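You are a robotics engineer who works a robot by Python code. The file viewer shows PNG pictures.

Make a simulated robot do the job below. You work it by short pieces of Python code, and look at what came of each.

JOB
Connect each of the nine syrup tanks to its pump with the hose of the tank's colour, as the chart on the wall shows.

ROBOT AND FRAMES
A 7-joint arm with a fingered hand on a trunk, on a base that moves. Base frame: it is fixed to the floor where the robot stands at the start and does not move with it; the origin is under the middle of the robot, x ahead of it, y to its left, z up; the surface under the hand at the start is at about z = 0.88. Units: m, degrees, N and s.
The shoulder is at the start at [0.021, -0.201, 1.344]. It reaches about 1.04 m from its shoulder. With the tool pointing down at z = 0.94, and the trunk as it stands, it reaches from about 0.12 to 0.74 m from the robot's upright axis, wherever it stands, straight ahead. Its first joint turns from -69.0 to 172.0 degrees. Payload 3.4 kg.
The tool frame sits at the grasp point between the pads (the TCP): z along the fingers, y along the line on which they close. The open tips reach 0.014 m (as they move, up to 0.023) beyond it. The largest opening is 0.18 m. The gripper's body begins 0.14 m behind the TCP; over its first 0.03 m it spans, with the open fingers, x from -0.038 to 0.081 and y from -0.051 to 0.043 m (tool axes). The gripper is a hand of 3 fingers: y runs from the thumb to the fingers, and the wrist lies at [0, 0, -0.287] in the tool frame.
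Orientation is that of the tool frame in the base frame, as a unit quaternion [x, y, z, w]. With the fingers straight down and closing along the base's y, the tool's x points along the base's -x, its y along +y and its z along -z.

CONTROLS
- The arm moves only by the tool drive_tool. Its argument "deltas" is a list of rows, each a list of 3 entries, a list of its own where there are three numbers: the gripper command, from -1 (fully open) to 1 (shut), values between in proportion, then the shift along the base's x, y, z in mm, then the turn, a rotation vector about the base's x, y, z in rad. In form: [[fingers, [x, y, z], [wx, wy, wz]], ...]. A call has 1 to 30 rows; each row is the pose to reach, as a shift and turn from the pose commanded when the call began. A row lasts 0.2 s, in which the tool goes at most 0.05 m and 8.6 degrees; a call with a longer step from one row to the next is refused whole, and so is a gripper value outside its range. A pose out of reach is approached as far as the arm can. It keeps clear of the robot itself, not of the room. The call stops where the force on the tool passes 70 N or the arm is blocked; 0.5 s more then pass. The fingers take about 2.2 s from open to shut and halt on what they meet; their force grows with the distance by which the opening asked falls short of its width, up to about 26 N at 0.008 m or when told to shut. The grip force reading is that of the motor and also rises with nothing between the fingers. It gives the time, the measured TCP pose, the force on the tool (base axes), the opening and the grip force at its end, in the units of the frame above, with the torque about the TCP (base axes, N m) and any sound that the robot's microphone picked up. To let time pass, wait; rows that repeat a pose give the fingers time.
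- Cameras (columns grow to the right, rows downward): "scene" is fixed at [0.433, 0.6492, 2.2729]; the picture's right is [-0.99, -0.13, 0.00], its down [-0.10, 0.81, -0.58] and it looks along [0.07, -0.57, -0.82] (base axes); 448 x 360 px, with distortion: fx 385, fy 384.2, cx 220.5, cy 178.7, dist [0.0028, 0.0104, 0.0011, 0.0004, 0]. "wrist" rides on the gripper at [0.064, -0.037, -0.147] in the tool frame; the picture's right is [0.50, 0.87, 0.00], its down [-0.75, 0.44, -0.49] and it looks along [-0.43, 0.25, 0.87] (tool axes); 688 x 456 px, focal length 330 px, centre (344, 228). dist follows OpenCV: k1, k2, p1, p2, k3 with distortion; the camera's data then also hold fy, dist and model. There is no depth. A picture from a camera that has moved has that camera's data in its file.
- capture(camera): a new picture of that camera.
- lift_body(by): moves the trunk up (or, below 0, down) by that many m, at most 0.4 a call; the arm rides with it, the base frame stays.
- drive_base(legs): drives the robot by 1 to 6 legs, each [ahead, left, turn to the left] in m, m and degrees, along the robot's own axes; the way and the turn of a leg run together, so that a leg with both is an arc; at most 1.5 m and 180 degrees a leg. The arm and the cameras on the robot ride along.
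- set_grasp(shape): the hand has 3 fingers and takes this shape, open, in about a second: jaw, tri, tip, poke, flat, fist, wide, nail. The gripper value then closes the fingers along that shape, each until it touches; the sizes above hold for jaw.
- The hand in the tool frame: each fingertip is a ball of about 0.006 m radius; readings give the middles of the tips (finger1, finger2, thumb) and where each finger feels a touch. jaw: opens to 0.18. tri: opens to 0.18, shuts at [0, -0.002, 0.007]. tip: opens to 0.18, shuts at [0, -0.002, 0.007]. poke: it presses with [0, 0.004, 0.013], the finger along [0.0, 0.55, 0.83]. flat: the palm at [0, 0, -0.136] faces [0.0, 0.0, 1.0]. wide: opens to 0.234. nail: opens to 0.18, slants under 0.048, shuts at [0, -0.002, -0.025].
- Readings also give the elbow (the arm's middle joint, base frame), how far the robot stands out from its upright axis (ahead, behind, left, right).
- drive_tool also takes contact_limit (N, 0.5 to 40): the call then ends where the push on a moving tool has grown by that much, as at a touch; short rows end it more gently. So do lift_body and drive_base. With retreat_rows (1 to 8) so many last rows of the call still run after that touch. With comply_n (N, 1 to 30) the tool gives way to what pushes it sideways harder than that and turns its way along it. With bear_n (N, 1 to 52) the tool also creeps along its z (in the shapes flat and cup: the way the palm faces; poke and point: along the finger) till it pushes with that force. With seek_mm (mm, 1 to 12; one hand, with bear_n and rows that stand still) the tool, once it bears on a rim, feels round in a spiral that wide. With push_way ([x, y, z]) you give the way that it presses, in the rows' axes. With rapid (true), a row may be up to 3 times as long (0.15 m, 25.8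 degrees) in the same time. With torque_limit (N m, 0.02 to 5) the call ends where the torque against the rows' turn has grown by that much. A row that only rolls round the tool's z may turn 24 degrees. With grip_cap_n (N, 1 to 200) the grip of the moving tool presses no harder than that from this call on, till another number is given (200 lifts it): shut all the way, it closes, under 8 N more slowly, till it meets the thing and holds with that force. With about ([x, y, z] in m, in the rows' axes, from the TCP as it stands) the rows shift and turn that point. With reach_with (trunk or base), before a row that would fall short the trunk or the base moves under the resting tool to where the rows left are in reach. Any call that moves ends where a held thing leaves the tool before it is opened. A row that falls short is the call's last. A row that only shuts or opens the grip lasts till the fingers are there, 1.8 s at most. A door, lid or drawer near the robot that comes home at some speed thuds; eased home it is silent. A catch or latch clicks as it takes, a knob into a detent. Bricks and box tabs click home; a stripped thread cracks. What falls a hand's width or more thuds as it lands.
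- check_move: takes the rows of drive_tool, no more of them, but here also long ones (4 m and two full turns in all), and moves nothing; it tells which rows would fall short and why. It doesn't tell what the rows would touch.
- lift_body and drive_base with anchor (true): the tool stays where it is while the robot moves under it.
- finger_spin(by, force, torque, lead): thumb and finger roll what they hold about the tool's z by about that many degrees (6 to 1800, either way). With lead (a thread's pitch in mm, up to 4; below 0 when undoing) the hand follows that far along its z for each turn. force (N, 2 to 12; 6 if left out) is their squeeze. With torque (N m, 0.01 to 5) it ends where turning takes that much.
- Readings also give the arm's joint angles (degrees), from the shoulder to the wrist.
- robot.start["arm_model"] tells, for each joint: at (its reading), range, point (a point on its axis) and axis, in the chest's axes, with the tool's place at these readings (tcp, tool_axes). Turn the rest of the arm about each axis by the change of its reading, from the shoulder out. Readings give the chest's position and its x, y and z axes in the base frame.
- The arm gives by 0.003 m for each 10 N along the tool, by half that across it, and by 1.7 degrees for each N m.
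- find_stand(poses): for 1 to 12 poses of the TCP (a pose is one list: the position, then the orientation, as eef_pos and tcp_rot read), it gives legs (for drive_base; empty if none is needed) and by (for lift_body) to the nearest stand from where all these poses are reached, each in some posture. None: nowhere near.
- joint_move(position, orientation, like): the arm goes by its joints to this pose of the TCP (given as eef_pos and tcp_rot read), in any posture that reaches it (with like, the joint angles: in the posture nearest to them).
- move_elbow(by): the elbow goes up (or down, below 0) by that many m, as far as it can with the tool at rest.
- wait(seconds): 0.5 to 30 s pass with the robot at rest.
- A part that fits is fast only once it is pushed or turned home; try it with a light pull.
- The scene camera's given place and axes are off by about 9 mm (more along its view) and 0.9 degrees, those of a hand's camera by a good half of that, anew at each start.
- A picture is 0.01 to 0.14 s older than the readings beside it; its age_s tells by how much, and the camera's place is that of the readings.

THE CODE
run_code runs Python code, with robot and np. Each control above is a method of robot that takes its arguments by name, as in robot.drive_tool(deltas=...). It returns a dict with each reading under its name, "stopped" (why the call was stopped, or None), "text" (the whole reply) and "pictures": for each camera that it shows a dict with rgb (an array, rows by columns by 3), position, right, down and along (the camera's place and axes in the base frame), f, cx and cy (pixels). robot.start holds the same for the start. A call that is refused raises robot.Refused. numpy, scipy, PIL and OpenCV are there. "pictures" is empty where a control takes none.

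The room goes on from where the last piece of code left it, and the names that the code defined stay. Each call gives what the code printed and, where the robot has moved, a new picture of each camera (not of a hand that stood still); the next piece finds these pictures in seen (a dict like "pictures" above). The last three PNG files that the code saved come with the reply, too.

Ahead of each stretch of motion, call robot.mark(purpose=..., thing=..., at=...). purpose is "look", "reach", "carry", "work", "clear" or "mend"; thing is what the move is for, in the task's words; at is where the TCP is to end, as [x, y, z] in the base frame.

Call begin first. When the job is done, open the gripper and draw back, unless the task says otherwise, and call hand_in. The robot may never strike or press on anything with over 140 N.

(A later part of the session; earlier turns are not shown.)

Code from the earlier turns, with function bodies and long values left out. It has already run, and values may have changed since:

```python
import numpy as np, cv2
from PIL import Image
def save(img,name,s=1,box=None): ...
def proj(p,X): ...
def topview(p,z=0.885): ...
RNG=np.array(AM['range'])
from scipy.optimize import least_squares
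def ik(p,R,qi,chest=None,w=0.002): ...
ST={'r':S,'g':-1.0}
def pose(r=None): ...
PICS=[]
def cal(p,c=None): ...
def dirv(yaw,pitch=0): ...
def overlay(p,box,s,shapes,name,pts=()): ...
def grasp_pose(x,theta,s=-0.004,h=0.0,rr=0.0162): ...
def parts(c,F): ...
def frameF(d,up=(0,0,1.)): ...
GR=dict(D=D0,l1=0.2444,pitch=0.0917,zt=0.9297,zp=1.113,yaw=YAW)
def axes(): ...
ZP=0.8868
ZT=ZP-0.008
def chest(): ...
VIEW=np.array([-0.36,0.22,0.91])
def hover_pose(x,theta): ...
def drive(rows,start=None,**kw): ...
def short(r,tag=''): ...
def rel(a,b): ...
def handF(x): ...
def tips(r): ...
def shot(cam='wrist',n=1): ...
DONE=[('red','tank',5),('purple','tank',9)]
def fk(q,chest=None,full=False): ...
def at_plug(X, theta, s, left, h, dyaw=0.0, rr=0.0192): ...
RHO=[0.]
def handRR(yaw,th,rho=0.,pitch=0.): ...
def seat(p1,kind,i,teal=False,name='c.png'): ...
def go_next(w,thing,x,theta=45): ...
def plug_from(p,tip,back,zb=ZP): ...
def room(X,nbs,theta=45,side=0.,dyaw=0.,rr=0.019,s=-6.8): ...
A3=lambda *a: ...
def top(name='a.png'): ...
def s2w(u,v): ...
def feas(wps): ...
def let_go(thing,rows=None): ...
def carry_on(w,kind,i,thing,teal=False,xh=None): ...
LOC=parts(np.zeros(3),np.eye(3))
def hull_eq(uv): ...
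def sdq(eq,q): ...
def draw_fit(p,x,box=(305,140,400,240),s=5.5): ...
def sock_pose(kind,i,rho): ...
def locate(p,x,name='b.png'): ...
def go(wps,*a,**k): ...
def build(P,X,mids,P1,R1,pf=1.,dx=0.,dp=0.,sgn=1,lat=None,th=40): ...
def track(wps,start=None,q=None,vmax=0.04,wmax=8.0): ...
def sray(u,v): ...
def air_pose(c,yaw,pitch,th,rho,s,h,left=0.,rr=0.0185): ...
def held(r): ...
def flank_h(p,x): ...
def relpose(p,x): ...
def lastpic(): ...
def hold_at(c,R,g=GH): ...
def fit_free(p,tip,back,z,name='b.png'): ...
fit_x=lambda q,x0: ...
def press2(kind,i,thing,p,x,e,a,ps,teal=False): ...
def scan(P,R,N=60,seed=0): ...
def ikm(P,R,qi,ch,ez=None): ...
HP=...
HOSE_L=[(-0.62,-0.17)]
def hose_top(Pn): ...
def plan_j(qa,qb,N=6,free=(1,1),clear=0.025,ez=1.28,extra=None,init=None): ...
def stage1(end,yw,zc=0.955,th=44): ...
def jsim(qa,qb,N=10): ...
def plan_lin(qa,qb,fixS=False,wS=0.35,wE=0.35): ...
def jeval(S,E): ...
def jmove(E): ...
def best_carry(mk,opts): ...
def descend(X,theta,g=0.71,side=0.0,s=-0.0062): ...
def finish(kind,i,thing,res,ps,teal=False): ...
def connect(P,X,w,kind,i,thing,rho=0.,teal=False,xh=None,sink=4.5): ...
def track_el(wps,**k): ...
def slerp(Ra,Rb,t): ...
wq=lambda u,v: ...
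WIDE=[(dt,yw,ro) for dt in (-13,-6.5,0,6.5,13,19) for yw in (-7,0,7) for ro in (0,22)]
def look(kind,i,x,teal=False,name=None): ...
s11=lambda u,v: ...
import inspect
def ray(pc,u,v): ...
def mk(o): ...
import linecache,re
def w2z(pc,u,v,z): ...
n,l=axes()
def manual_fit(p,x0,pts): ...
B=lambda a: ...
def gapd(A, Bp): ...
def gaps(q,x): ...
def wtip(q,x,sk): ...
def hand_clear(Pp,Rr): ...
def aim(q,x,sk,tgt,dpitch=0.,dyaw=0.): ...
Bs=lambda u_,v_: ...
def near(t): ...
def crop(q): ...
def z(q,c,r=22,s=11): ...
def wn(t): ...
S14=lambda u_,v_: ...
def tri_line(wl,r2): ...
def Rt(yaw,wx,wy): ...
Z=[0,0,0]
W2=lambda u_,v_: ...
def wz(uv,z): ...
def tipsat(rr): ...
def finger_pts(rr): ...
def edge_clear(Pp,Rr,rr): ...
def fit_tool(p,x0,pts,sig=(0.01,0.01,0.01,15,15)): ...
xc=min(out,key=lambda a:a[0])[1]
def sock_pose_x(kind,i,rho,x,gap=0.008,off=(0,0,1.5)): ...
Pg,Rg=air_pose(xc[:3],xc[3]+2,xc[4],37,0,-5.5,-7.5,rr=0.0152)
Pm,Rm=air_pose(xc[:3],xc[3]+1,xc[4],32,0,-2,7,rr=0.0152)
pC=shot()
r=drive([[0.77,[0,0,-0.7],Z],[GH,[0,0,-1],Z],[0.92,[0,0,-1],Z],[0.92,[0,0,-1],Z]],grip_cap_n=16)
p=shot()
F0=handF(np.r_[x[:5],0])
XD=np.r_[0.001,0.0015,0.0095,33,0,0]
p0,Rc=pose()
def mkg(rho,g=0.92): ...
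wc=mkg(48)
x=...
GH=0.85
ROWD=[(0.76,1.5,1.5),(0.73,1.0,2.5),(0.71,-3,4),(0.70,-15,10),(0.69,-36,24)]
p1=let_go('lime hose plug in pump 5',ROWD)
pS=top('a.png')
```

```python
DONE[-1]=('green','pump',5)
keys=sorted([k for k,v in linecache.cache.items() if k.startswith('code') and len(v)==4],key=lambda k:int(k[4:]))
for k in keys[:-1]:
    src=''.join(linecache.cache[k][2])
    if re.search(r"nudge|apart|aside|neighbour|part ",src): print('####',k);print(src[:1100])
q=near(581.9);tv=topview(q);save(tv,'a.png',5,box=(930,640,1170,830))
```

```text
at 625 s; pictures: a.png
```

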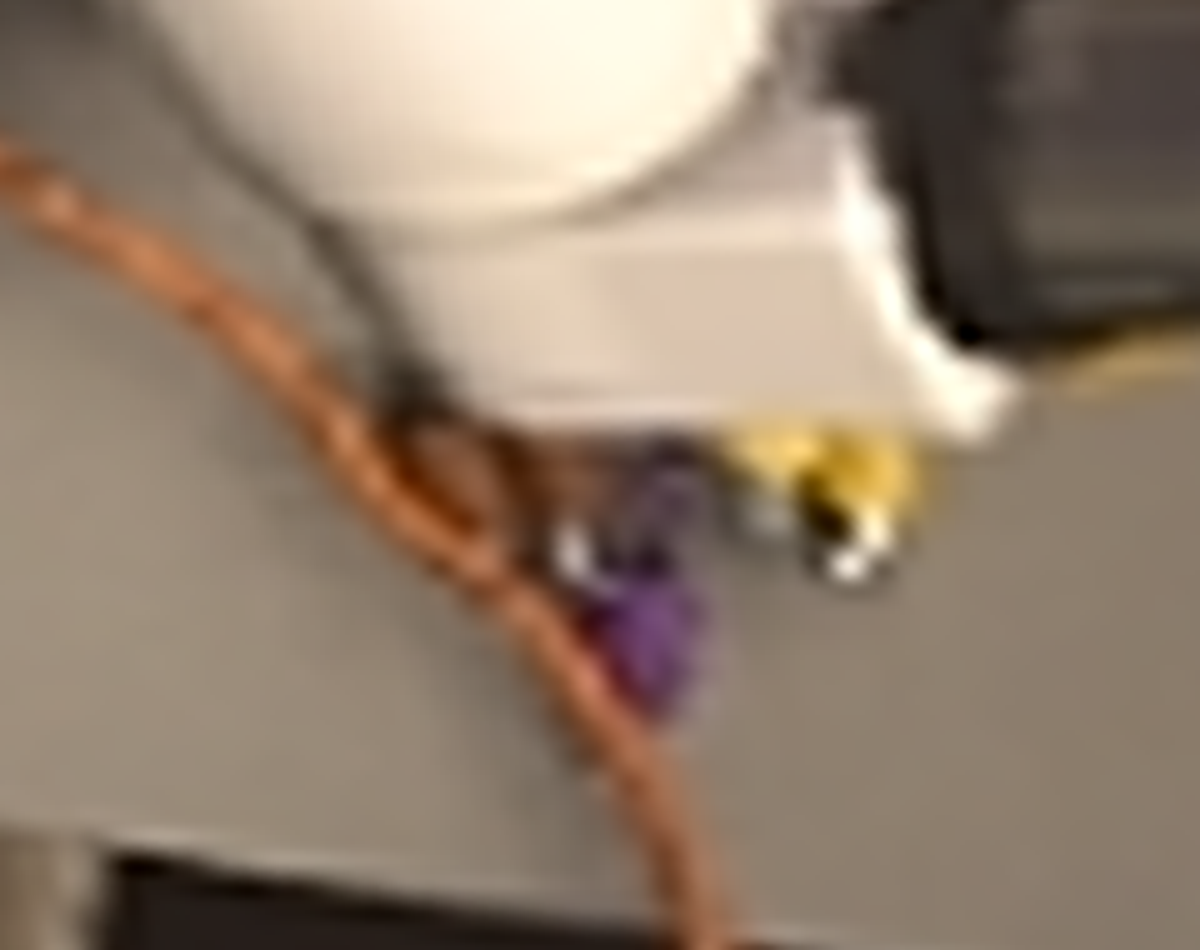

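```python
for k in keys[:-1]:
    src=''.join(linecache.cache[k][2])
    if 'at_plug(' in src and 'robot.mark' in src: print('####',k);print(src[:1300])
q=[q for q in PICS if q.get('cam')=='scene' and abs(q['r']['time']-581.9)<0.5][-1];save(topview(q),'a.png',5,box=(930,640,1170,830))
```

```text
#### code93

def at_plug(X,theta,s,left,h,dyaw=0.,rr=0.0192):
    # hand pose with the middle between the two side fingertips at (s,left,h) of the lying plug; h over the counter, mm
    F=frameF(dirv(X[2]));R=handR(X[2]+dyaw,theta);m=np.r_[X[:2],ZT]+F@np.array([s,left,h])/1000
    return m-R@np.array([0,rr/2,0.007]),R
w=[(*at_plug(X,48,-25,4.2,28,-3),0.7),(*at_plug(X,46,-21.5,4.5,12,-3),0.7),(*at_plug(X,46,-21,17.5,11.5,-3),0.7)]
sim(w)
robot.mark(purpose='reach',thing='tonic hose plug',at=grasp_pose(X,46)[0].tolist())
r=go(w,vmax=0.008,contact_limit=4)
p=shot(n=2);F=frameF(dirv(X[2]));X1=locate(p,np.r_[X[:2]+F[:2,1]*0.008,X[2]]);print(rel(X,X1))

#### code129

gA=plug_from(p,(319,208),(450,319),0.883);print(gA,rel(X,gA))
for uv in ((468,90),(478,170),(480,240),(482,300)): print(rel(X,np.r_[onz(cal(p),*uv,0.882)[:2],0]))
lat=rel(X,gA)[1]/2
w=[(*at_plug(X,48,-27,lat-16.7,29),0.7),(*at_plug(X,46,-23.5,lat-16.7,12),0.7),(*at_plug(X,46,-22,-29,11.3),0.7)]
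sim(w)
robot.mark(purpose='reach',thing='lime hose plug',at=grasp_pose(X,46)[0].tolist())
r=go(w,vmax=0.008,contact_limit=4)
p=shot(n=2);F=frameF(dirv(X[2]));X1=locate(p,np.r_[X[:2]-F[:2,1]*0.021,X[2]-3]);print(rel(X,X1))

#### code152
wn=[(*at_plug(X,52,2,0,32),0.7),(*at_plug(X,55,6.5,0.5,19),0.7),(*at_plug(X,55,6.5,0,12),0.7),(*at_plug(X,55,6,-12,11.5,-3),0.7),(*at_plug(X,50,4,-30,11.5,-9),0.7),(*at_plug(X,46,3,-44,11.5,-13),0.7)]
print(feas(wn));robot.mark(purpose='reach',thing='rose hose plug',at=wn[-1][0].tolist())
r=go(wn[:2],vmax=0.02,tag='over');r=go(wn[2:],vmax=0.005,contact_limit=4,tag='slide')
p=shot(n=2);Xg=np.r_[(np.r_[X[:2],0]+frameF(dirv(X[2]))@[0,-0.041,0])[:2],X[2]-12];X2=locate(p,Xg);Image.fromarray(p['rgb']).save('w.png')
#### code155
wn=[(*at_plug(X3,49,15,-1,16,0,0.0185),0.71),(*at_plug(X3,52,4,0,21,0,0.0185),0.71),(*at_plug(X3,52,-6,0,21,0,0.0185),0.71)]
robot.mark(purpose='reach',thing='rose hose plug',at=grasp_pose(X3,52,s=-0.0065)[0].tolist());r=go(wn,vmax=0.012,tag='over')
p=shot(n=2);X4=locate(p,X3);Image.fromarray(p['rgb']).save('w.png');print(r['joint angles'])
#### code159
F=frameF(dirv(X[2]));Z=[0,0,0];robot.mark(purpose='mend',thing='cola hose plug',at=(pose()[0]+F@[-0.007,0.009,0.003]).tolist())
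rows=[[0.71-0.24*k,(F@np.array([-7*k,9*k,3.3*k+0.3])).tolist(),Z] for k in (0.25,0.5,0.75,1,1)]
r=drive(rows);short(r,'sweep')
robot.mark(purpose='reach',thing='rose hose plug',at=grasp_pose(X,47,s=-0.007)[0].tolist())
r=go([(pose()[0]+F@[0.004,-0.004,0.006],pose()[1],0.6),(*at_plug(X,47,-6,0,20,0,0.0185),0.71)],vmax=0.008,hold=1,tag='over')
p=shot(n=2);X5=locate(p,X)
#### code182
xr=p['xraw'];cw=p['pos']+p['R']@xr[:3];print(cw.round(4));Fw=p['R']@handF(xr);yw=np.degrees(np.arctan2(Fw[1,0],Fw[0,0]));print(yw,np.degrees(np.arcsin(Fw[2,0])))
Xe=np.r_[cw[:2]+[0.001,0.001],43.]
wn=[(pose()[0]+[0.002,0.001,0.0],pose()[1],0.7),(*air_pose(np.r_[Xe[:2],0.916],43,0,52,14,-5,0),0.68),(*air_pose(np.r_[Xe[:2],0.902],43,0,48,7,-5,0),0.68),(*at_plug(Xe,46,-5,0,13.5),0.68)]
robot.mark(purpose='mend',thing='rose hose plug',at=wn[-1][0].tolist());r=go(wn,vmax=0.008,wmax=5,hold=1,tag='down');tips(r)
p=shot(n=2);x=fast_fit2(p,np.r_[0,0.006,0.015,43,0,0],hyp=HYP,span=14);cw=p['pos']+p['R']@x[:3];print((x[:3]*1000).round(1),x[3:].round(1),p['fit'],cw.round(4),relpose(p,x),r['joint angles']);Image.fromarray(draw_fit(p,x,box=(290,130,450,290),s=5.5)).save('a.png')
at 625 s; pictures: a.png
```

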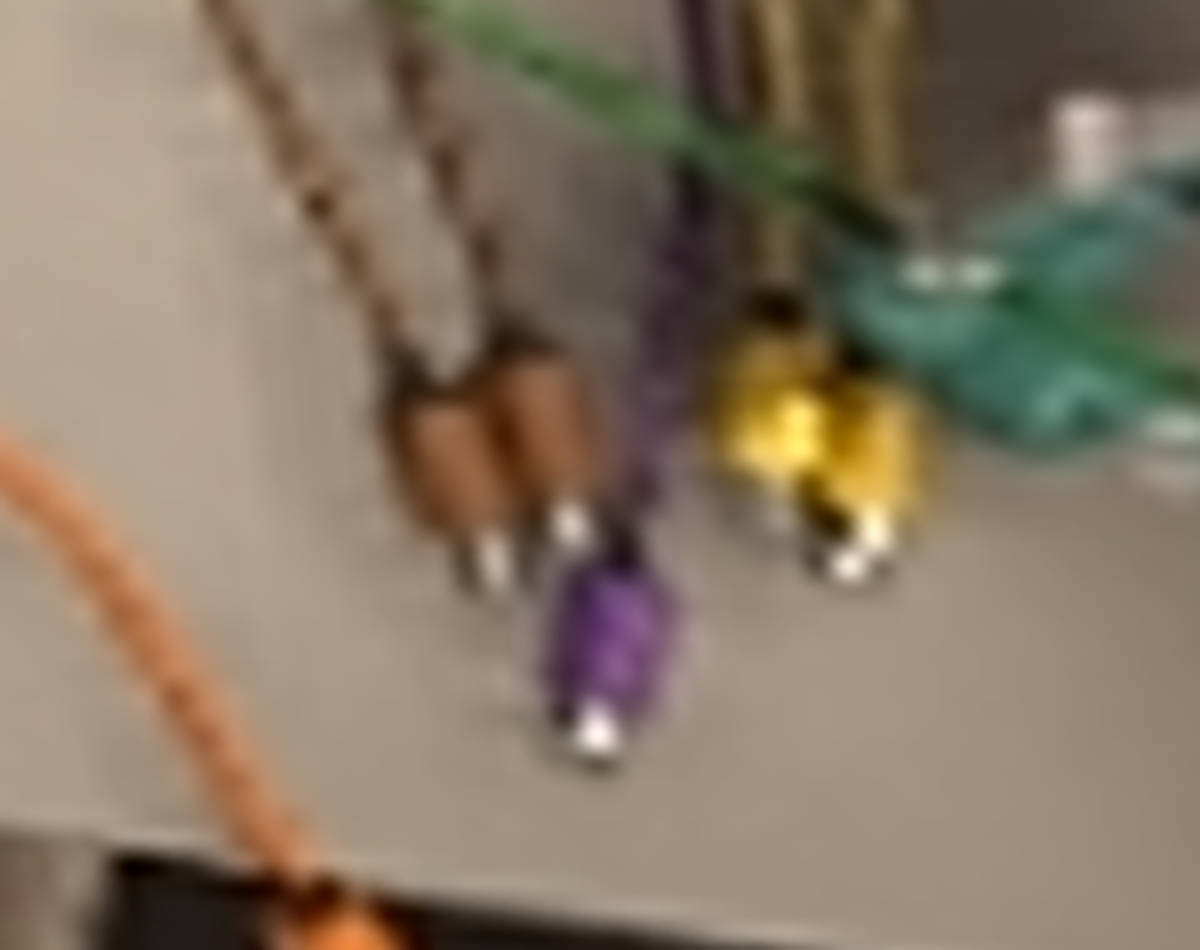

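```python
def s5(u_,v_): return s2w((930+u_/5-350)*1.25,(640+v_/5-230)*1.25)
def sp5(tip,back):
    t=s5(*tip);b=s5(*back);d=(t-b)/np.linalg.norm(t-b);return np.r_[t-d*0.027,np.degrees(np.arctan2(d[1],d[0]))%360]
B1=sp5((497,600),(405,365));B2=sp5((580,555),(512,335));PB=sp5((593,765),(622,535));YA=sp5((770,545),(778,300));YB=sp5((850,590),(865,350))
print(B1,B2,PB,YA,YB)
q0=np.array(ST['r']['joint angles']);ch=chest();H,RH=hover_pose(B1,45);print(q0)
def all_ik(Pp,Rr,ez=1.3,N=30,seed=0):
    rng=np.random.default_rng(seed);sols=[]
    for k in range(N):
        qi=np.r_[rng.uniform(20,130),rng.uniform(0,80),rng.uniform(-140,-20),rng.uniform(60,135),rng.uniform(-150,150),rng.uniform(-90,90),rng.uniform(-160,160)]
        q,m,el=ikm(Pp,Rr,qi,ch,ez=ez);e=np.linalg.norm(fk(q,ch)[0]-Pp)
        if e<0.003 and m>-3 and not any(np.abs(q-s_).max()<15 for s_ in sols): sols.append(q);print(q.round(0),'margin %.0f'%m,el.round(2))
    return sols
sols=all_ik(H,RH)
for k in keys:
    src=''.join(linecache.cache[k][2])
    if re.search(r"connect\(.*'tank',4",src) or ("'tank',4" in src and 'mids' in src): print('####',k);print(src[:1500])
```

```text
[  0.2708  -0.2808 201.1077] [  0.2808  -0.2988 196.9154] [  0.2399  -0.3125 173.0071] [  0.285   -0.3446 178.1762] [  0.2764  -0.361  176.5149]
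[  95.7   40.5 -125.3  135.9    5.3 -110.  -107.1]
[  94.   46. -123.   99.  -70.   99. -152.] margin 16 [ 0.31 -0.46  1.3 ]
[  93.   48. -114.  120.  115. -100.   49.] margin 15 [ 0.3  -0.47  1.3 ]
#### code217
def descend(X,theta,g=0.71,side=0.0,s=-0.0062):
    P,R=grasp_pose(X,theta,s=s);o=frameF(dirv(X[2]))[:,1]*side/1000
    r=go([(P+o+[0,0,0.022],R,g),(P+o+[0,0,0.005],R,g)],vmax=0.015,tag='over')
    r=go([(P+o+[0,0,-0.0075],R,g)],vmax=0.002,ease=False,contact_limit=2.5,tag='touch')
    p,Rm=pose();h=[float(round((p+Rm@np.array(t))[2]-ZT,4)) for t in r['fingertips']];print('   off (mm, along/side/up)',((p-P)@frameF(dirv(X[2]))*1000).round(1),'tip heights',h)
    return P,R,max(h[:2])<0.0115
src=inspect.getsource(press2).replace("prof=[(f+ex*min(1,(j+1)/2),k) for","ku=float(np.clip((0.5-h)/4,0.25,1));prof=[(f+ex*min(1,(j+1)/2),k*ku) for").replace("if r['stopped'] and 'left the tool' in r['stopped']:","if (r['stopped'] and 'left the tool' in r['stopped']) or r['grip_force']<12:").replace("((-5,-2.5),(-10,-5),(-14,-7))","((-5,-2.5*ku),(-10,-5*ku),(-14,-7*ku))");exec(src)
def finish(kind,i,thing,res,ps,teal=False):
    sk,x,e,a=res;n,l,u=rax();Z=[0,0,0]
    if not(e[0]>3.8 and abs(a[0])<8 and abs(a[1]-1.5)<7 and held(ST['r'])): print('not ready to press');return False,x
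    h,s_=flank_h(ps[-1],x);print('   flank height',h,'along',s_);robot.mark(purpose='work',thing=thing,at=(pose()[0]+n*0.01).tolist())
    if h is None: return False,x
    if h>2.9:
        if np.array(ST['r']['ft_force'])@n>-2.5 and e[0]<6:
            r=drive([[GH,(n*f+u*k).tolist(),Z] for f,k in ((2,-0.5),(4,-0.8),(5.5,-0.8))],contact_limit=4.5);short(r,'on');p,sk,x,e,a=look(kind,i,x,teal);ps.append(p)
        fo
at 625 s; pictures: none, as the robot has not moved
```

```python
qh=sols[0];HOSE_L[:]=[(-0.62,0.03)]
p0,Rc=pose();w0=(p0-n*0.035+[0,0.008,0.025],Rc,0.7);q1,_=ik(w0[0],w0[1],q0,ch)
wj=plan_j(q1,qh,free=(1,0.3),ez=1.32,N=7)
w=[w0]+wj+[(H,RH,0.7)];Q=track_el(w)
Xe=np.r_[0.262,-0.255,192.];P,R=grasp_pose(Xe,45,s=-0.0072);qg,_=ik(P,R,qh,ch)
def mkT(o,i=1):
    rho,pt=o;P1,R1=sock_pose('tank',i,rho);y1=P1[1]
    mids=[(0.29,-0.175,0.96,163,rho*0.3,pt*0.6),(0.35,-0.05,0.985,124,rho*0.7,pt),(0.445,0.06+(y1-0.147)*0.7,0.985,80,rho,pt),(0.565,y1-0.005,0.965,36,rho,pt*0.6)]
    return build(P,Xe,mids,P1,R1,sgn=-1,th=40)
for o in [(-20,8),(-20,0),(0,8),(-30,8),(-20,14),(-20,-6)]:
    w_=mkT(o);Q,e_,dq=track(w_,start=(P,R),q=qg);J=np.array([fk(q,ch,True)[2] for q in Q]);mg=np.minimum(Q-RNG[:,0],RNG[:,1]-Q).min()
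    print(o,'err %.3f'%e_,dq.round(0),'margin %.0f'%mg,'q2 max %.0f'%Q[:,1].max(),Q[-1].round(0),'elbow',J[-1,3].round(2),'wrist-rack %.3f'%(GR['D']-J[:,5]@axes()[0]).min())
```

```text
[ 0.582 -0.054  1.177] ypr [26. 37. 26.] [  96.   39. -129.  137.  -19.  -96.  -96.] clear 0.022 el [ 0.34 -0.42  1.31]
[0.564 0.004 1.174] ypr [48. 39. 27.] [  96.   46. -130.  134.  -36.  -69.  -94.] clear 0.040 el [ 0.31 -0.46  1.3 ]
[0.526 0.021 1.155] ypr [68. 43. 18.] [  99.   57. -130.  133.  -44.  -38.  -97.] clear 0.040 el [ 0.25 -0.51  1.31]
[0.476 0.008 1.124] ypr [86. 46.  5.] [ 103.   66. -127.  130.  -49.   -6. -102.] clear 0.025 el [ 0.2  -0.54  1.32]
[ 0.421 -0.031  1.085] ypr [105.  44. -12.] [ 106.   71. -124.  126.  -53.   25. -110.] clear 0.025 el [ 0.18 -0.56  1.32]
[ 0.366 -0.092  1.041] ypr [131.  33. -26.] [ 107.   68. -121.  120.  -56.   53. -121.] clear 0.028 el [ 0.19 -0.55  1.33]
[ 0.319 -0.169  0.993] ypr [167.  14. -28.] [ 104.   60. -120.  111.  -61.   78. -135.] clear -0.001 el [ 0.24 -0.52  1.33]
err 0.000 dq [ 4.  4.  7.  4.  7. 13.  7.] margin 1 q2 39..71 elbow z min 1.30 end [ 0.32 -0.44  1.33] wrist-rack 0.184 [ 101.   42. -133.   99.  -65.   93. -155.] every row is in reach
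(-20, 8) err 0.000 [ 1.  5.  2.  6.  6. 12.  6.] margin 18 q2 max 52 [  68.    9. -103.   96.    6.  -80.  -57.] elbow [ 0.37 -0.23  1.14] wrist-rack 0.116
(-20, 0) err 0.000 [ 1.  5.  3.  6.  5. 11.  6.] margin 17 q2 max 51 [  84.    6. -121.   99.   17.  -76.  -39.] elbow [ 0.41 -0.21  1.24] wrist-rack 0.130
(0, 8) err 0.000 [ 2.  6.  3.  8.  7. 13.  5.] margin 18 q2 max 58 [  72.    1. -106.   89.   17.  -90.  -71.] elbow [ 0.39 -0.17  1.17] wrist-rack 0.126
(-30, 8) err 0.000 [ 3.  5.  3.  5.  6. 11.  6.] margin 17 q2 max 50 [ 60.  13. -96.  98.  -3. -74. -55.] elbow [ 0.35 -0.26  1.1 ] wrist-rack 0.110
(-20, 14) err 0.000 [ 4.  5.  4.  6.  6. 11.  5.] margin 16 q2 max 53 [ 55.   8. -88.  95.  -3. -81. -71.] elbow [ 0.34 -0.23  1.07] wrist-rack 0.108
(-20, -6) err 0.000 [ 2.  5.  4.  5.  7. 11.  7.] margin 6 q2 max 51 [  96.   -0. -134.  100.   24.  -70.  -25.] elbow [ 0.41 -0.18  1.31] wrist-rack 0.142
at 625 s; pictures: scene, wrist
```

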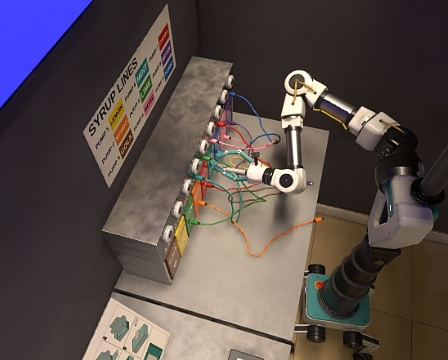

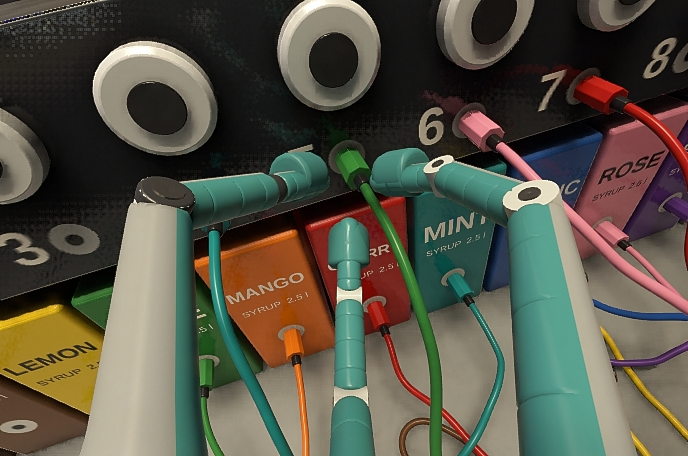

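```python
pw=cal(p1);wl=[ray(pw,*a) for a in ((365,186),(385,225),(408,275),(425,325),(436,375),(437,420),(436,455))]
S7=lambda u_,v_:sray(170+(u_+.5)/7-.5,120+(v_+.5)/7-.5)
GL=[]
for uv in ((350,292),(410,325),(460,380),(505,435),(560,495),(620,540)):
    a_,er=tri_line(wl,S7(*uv));GL.append(a_);print(uv,a_.round(3),round(er,4))
o,d=S7(672,565)
for z_ in (0.92,0.95,0.98,1.0): print((o+d*(z_-o[2])/d[2]).round(3))
Pp,Rr=at_plug(B1,46,-22,0,12);Pn=Pp+HP[:,:3]@Rr.T;print(Pn.round(3))
```

```text
(350, 292) [ 0.599 -0.204  1.118] 0.0002
(410, 325) [ 0.566 -0.203  1.095] 0.0003
(460, 380) [ 0.538 -0.199  1.054] 0.0
(505, 435) [ 0.51  -0.181  1.03 ] 0.0003
(560, 495) [ 0.515 -0.186  0.989] 0.0403
(620, 540) [ 0.517 -0.188  0.976] 0.0824
[ 0.408 -0.176  0.92 ]
[ 0.409 -0.158  0.95 ]
[ 0.409 -0.14   0.98 ]
[ 0.409 -0.128  1.   ]
[[ 0.285 -0.275  0.897]
 [ 0.33  -0.199  0.923]
 [ 0.37  -0.302  0.923]
 [ 0.287 -0.275  0.989]
 [ 0.393 -0.234  1.018]
 [ 0.337 -0.187  1.034]
 [ 0.445 -0.214  1.075]
 [ 0.475 -0.202  1.109]]
at 625 s; pictures: none, as the robot has not moved
```

```python
Hn,RHn=at_plug(B1,46,-22,0,12);Hn=Hn-RHn@VIEW*0.04+[0,0,0.004]
w=[w0]+wj[:-1]+[(wj[-1][0]+[0,0,0.012],wj[-1][1],0.7),(Hn,RHn,0.7)];Q=track_el(w)
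if feas(w)[0]:
    p,X=go_next([None]+w,'cola hose, first plug',B1)
    Image.fromarray(cv2.resize(p['rgb'][60:360,180:560],None,fx=3,fy=3,interpolation=cv2.INTER_CUBIC)).save('a.png')
```

```text
err 0.000 dq [ 4.  4.  7.  4.  7. 13.  7.] margin 1 q2 39..71 elbow z min 1.30 end [ 0.33 -0.44  1.33] wrist-rack 0.175 [ 101.   42. -132.   98.  -65.   93. -155.] every row is in reach
go t 631.8 pos [0.3003, -0.2553, 0.939] F [0.1, -0.3, 0.7] w 0.028 grip 0.0 [] 
[97.7, 44.1, -126.0, 98.8, -67.9, 97.0, -153.0] [0.3195, -0.4474, 1.3169]
plug [  0.2732  -0.2815 204.1418] moved [ 2.5 -0.7  3. ] rms 0.88 frac 0.65
at 632 s; pictures: scene, wrist, b.png, a.png
```

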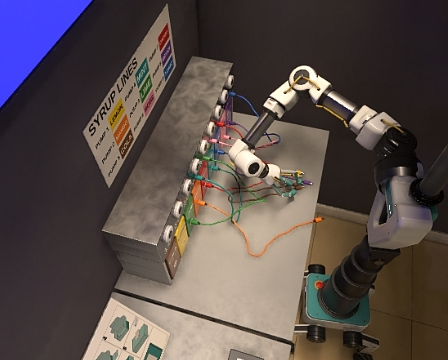

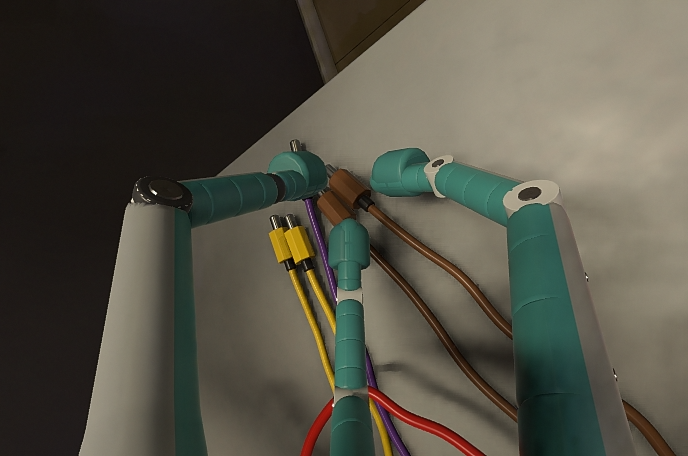

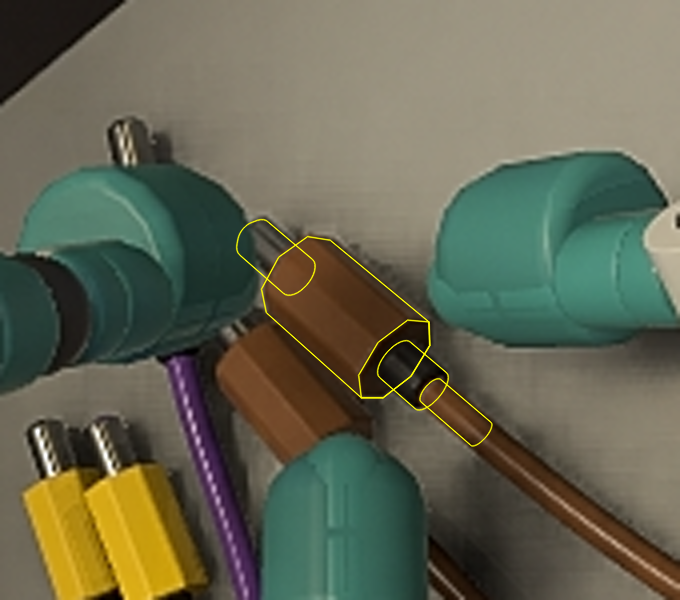

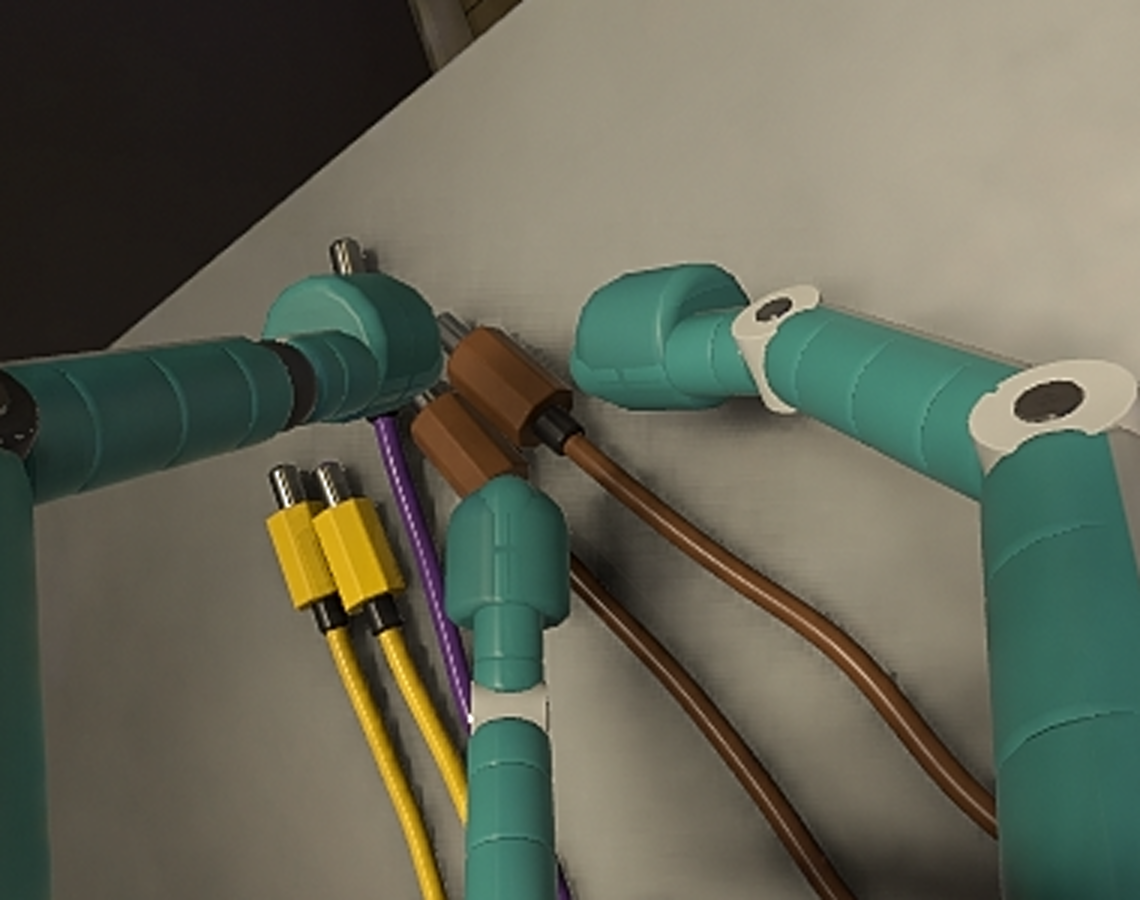

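```python
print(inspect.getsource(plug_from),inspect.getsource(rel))
C3=lambda u_,v_:(180+(u_+.5)/3-.5,60+(v_+.5)/3-.5)
pw=cal(p)
def relp(X,uv,z=0.884): return rel(X,np.r_[w2z(pw,*C3(*uv),z)[:2],0])
print('b1 hose',[relp(X,uv) for uv in ((575,445),(650,510),(740,578),(830,640))])
print('b2 hose',[relp(X,uv) for uv in ((578,572),(650,648),(730,745))])
print('b2 body',[relp(X,uv,ZP) for uv in ((435,412),(470,450),(425,398))])
print('purple',[relp(X,uv) for uv in ((345,250),(385,420),(420,520),(450,640))])
YA=plug_from(p,C3(328,468),C3(388,632),ZP);YB=plug_from(p,C3(282,470),C3(332,628),ZP);print(YA,YB)
```

```text
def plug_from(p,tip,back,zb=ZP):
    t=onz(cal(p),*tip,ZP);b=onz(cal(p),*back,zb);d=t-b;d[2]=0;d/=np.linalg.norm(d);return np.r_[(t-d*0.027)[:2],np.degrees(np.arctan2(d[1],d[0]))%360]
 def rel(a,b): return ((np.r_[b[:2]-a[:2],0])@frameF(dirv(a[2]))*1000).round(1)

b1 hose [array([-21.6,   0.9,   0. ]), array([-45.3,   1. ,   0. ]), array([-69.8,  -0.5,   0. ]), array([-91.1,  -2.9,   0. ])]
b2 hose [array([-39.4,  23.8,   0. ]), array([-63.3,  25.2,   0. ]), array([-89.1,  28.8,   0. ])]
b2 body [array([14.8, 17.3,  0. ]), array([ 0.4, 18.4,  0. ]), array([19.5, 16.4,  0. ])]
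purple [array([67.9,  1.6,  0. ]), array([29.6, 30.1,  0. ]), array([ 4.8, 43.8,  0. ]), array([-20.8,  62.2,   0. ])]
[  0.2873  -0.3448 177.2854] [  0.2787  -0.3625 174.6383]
at 632 s; pictures: none, as the robot has not moved
```

```python
w=[(*at_plug(X,50,-27,-5.5,29),0.7),(*at_plug(X,51,-24.5,-5.5,12.3),0.7),(*at_plug(X,50,-22,-34,11.3,-4),0.7)]
print(feas(w))
robot.mark(purpose='reach',thing='cola hose, first plug',at=w[-1][0].tolist())
r=go(w[:1],vmax=0.015,ease=False,tag='over');r=go(w[1:],vmax=0.006,contact_limit=4,tag='slide')
p=shot(n=2);F=frameF(dirv(X[2]));X1=locate(p,np.r_[X[:2]-F[:2,1]*0.028,X[2]-6]);print(rel(X,X1))
```

```text
(True, 'every row is in reach')
over t 632.7 pos [0.2933, -0.2667, 0.92] F [-0.1, 0.0, -0.6] w 0.028 grip 0.0 [] 
slide t 635.4 pos [0.2781, -0.2434, 0.9008] F [-0.6, 0.6, -0.8] w 0.028 grip 0.0 [] 
plug [  0.2552  -0.2552 192.7495] moved [-6.6  0.7 -5.4] rms 0.66 frac 0.22
[  5.7 -31.4   0. ]
at 635 s; pictures: scene, wrist, b.png
```

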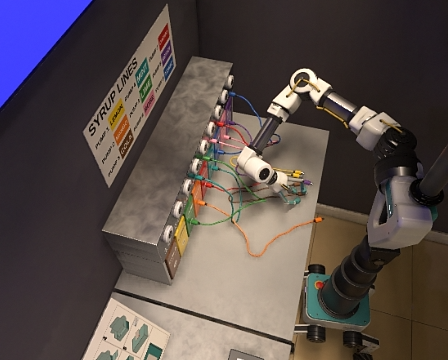

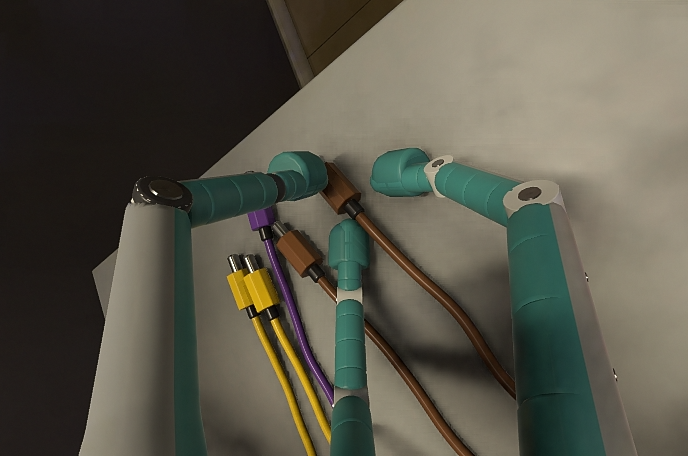

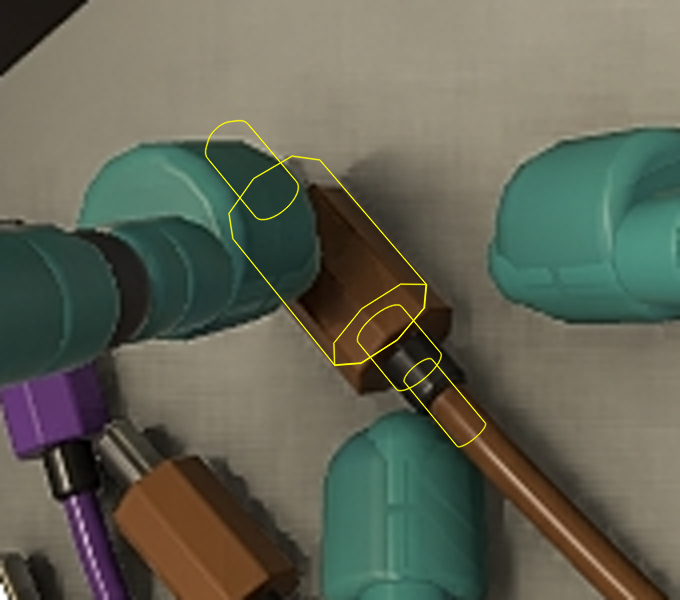

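```python
u0=proj(cal(p),np.r_[X[:2]-F[:2,1]*0.028,ZP])[0].round().astype(int)-[85,75];B4=lambda a:[(u0[0]+(u_+.5)/4-.5,u0[1]+(v_+.5)/4-.5) for u_,v_ in a]
def fit_lie(p,x0,pts,name='b.png'):
    pc=cal(p)
    def f(x):
        F=frameF(dirv(x[2]));res=[]
        for k,uvs in pts.items(): res+=list(sdq(hull_eq(proj(pc,np.r_[x[:2],ZP]+LOC[k]@F.T)),np.array(uvs,float)))
        return np.r_[res]
    s=least_squares(f,x0,x_scale=[1e-3,1e-3,2],loss='soft_l1');x=s.x;print(x,s.fun.round(1));u_=proj(pc,np.r_[x[:2],ZP])[0].round().astype(int)
    overlay(p,(max(u_[0]-85,0),max(u_[1]-75,0),u_[0]+85,u_[1]+75),4,list(parts(np.r_[x[:2],ZP],frameF(dirv(x[2]))).values()),name);return x
X1=fit_lie(p,np.r_[0.261,-0.2545,197.],{'body':B4([(338,188),(395,250),(450,310),(300,315),(330,355),(362,393),(320,184),(448,330)]),'col':B4([(418,405),(400,380),(462,375),(445,352)])})
B2=plug_from(p,(279,227),(318,278),ZP);print(B2,room(X1,[B2]))
```

```text
[  0.2606  -0.2539 195.0648] [-0.3 -0.5 -0.1 -1.2 -0.3  0.3  0.  -0.2 -0.3 -1.1 -1.  -0.2]
[  0.2839  -0.2989 194.7675] [np.float64(6.1)]
at 635 s; pictures: b.png
```

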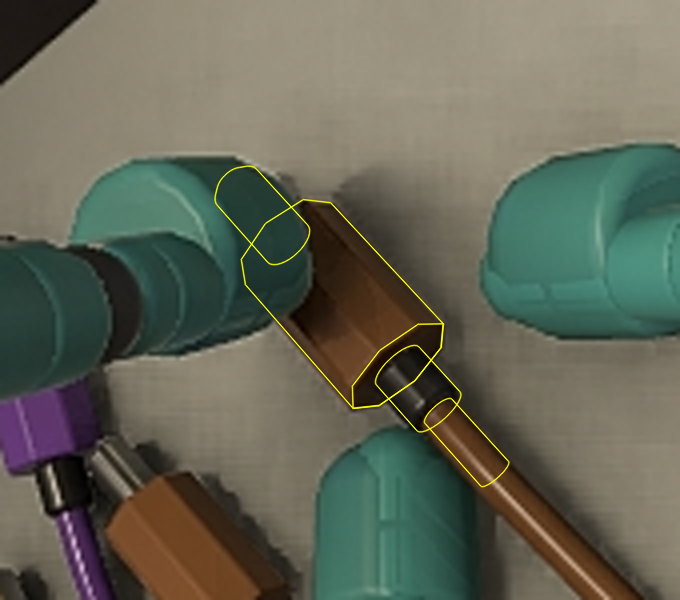

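```python
def descend2(X,pre,theta=45,g=0.71,s=-0.0072):
    P,R=grasp_pose(X,theta,s=s)
    r=go(pre+[(P+[0,0,0.005],R,g)],vmax=0.008,tag='over')
    r=go([(P+[0,0,-0.0075],R,g)],vmax=0.002,ease=False,contact_limit=2.5,tag='touch')
    p,Rm=pose();h=[float(round((p+Rm@np.array(t))[2]-ZT,4)) for t in r['fingertips']];print('   off (mm, along/side/up)',((p-P)@frameF(dirv(X[2]))*1000).round(1),'tip heights',h)
    return P,R,max(h[:2])<0.0115
X=X1;Xe=X;P,R=grasp_pose(X,45,s=-0.0072);wc=mkT((-20,5));Q=track_el([(P,R,0.7)]+wc)
if feas([(P,R,0.7)]+wc)[0]:
    robot.mark(purpose='reach',thing='cola hose, first plug',at=P.tolist())
    P,R,okd=descend2(X,[(*at_plug(X,48,-19,0,13.5,0,0.0185),0.71)])
    if okd: ok,x,ps=connect(P,X,wc,'tank',1,'cola hose plug into the cola tank',rho=-20,sink=5)
```

```text
err 0.000 dq [ 1.  5.  2.  6.  5. 11.  6.] margin 19 q2 9..51 elbow z min 1.17 end [ 0.39 -0.23  1.17] wrist-rack 0.121 [  73.    9. -109.   97.   10.  -80.  -51.] every row is in reach
over t 637.0 pos [0.2669, -0.254, 0.9016] F [-0.7, -0.4, -1.4] w 0.028 grip 0.0 [] 
touch t 638.5 pos [0.2669, -0.2525, 0.8995] F [0.1, -0.3, 1.5] w 0.0264 grip 0.1 ['touch: [[0.0152, 0.0124, 0.0145], [-0.0146, 0.0132, 0.0149], -]'] STOP: stopped in row 5: the force on the tool changed by as much as was asked; the commanded pose now lies on the ro
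   off (mm, along/side/up) [-0.1  0.3  2. ] tip heights [0.0096, 0.0094, 0.029]
close t 640.0 pos [0.2672, -0.2524, 0.8954] F [-0.6, -0.4, 4.2] w 0.0203 grip 11.0 ['mean force: [-0.54, 0.11, 4.64]', 'touch: [[0.008, 0.0037, 0.0059], [-0.0079, 0.0038, 0.0054], [0.0002, -0.0112, 0.0089]]'] 
   tips [[12.2, 4.4, 6.2], [-11.9, 3.9, 5.9], [-0.1, -13.8, 5.4]] D 17.9
go t 644.8 pos [0.6628, 0.152, 0.9505] F [-0.4, -0.6, 0.3] w 0.0156 grip 6.9 ['touch: [[0.0092, 0.0034, 0.0062], [-0.0078, 0.0026, 0.0071], [-0.0006, -0.004, 0.0069]]'] 
   tips [[12.7, 3.2, 7.1], [-11.9, 3.9, 5.9], [0.3, -7.4, 4.8]] D 10.9
   cmd-meas [ 1.5 -2.3  0.1] [75.9, 8.1, -111.8, 98.0, 11.9, -79.6, -48.1]
look t 644.8 x [ 0.6  3.6 11.4] [32.5  4.6 -0.4] err [-10.4   4.   -1.4] [ 4.4 -2.4] sock [-0.9 -1.6  0.2] (30, 11) (159, 0.47) touch [[-5.0, -8.2, 3.0], [-2.4, 8.6, 3.2], [0.4, 1.2, 8.9]]
shift t 646.8 pos [0.6702, 0.1466, 0.9506] F [-0.4, 0.2, -0.1] w 0.0158 grip 6.9 ['touch: [[0.0092, 0.0034, 0.0073], [-0.0074, 0.0032, 0.0077], -]'] 
look t 646.8 x [ 0.5  4.3 12.1] [36.6  8.2  8.7] err [-1.4  1.7  1.8] [5.4 2.5] sock [-0.8 -2.3  1.7] (21, 16) (135, 0.54) touch [[-4.6, -8.1, 3.6], [-1.8, 8.2, 3.5], None]
slide t 648.2 pos [0.67, 0.1464, 0.9503] F [-0.4, 0.7, -0.6] w 0.0127 grip 0.0 [] STOP: stopped in row 1: the held thing left the tool; the commanded pose is now the measured one
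   tips [[10.7, 8.1, 6.8], [-10.7, 6.9, 7.8], [0.7, -12.7, 7.1]] D 20.2
   travel depth -1.6
NOT HELD
NOT DONE
at 648 s; pictures: scene, wrist, a.png
```

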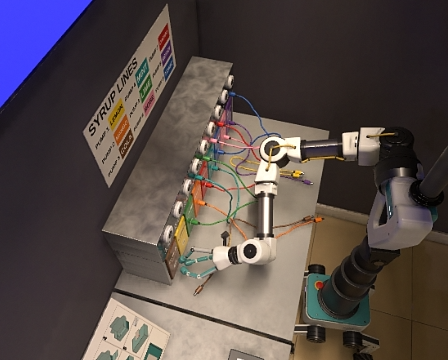

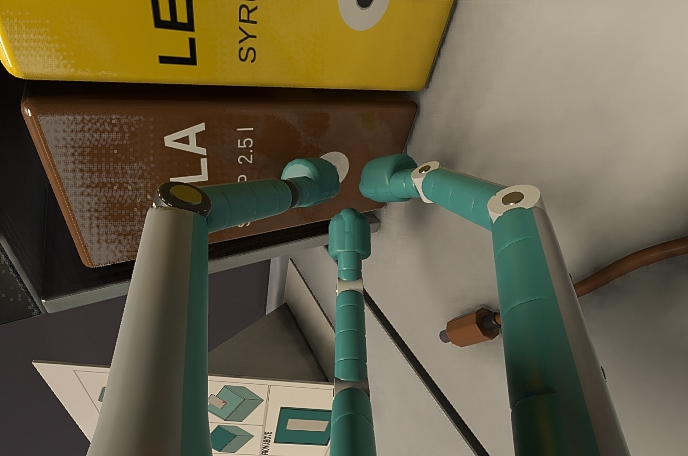

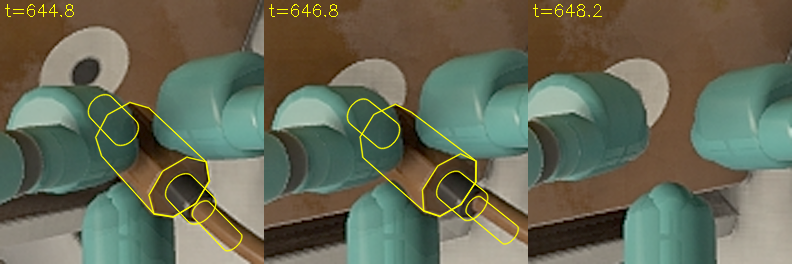

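```python
pS=top('a.png');p=shot(n=2);x=plug_from(p,(441,338),(500,318));print(x)
Image.fromarray(cv2.resize(p['rgb'][220:420,400:688],None,fx=4,fy=4,interpolation=cv2.INTER_CUBIC)).save('c.png');print(ST['r']['joint angles'])
```

```text
[ 0.6149  0.2143 60.152 ]
[75.7, 7.1, -111.0, 96.4, 13.0, -81.3, -47.6]
at 648 s; pictures: a.png, c.png
```

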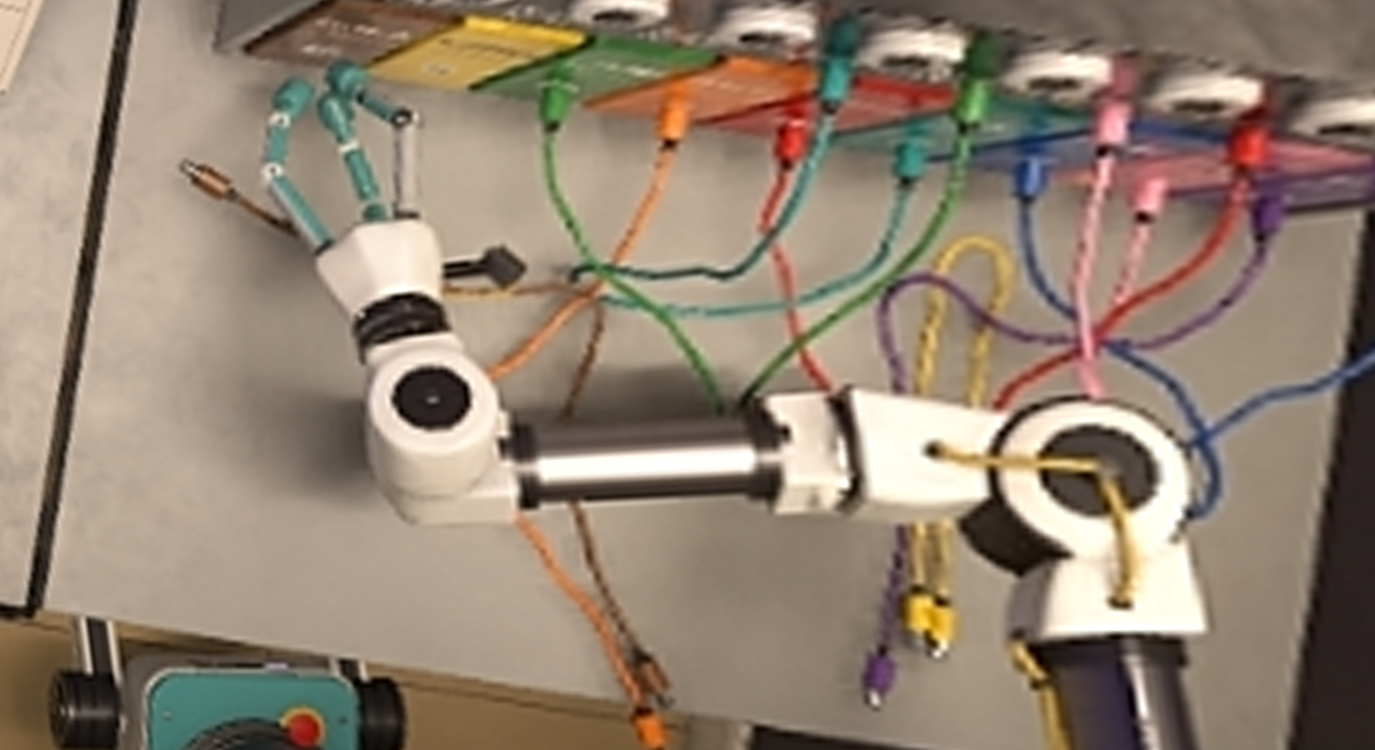

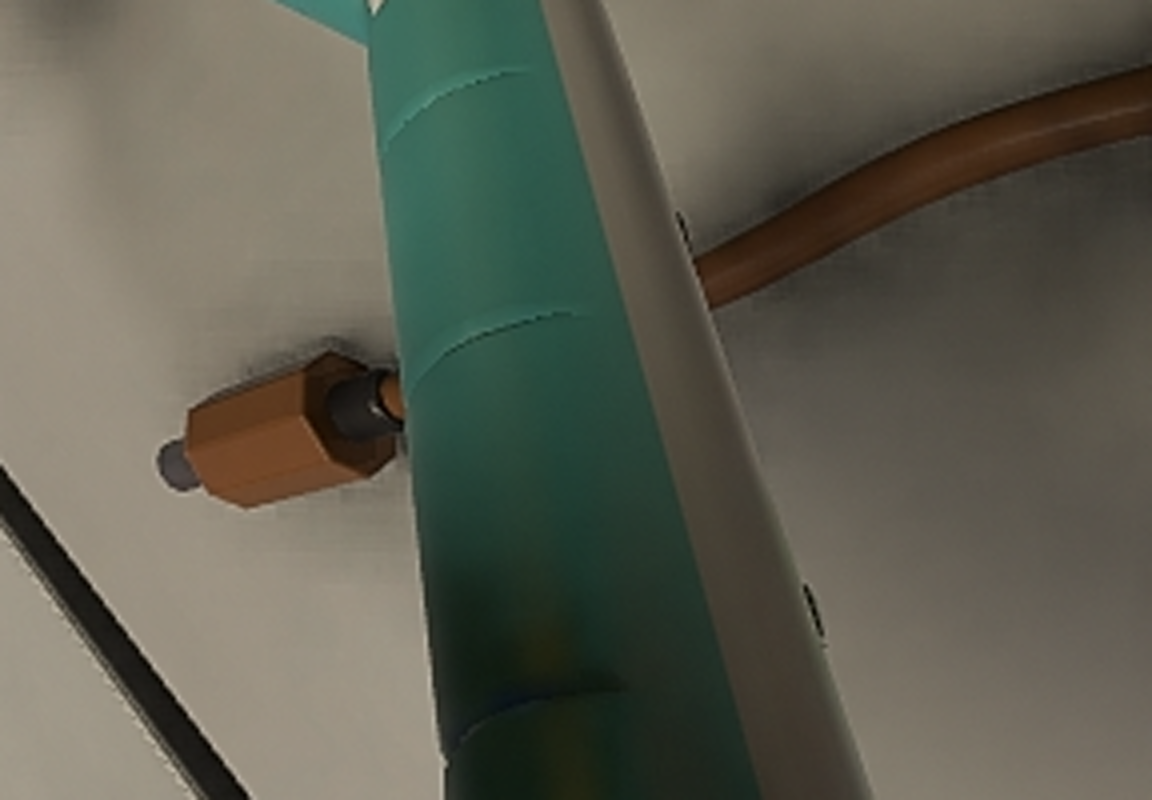

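```python
pS=shot('scene',8);Image.fromarray(pS['rgb'][180:260,195:285]).resize((1260,1120),Image.LANCZOS).save('b.png')
Image.fromarray(pS['rgb'][195:240,270:335]).resize((1170,810),Image.LANCZOS).save('c.png')
X=locate(p,x,'a.png')
```

```text
plug [ 0.6134  0.2121 59.3172] moved [-1.6 -2.2 -0.8] rms 0.56 frac 0.69
at 648 s; pictures: b.png, c.png, a.png
```

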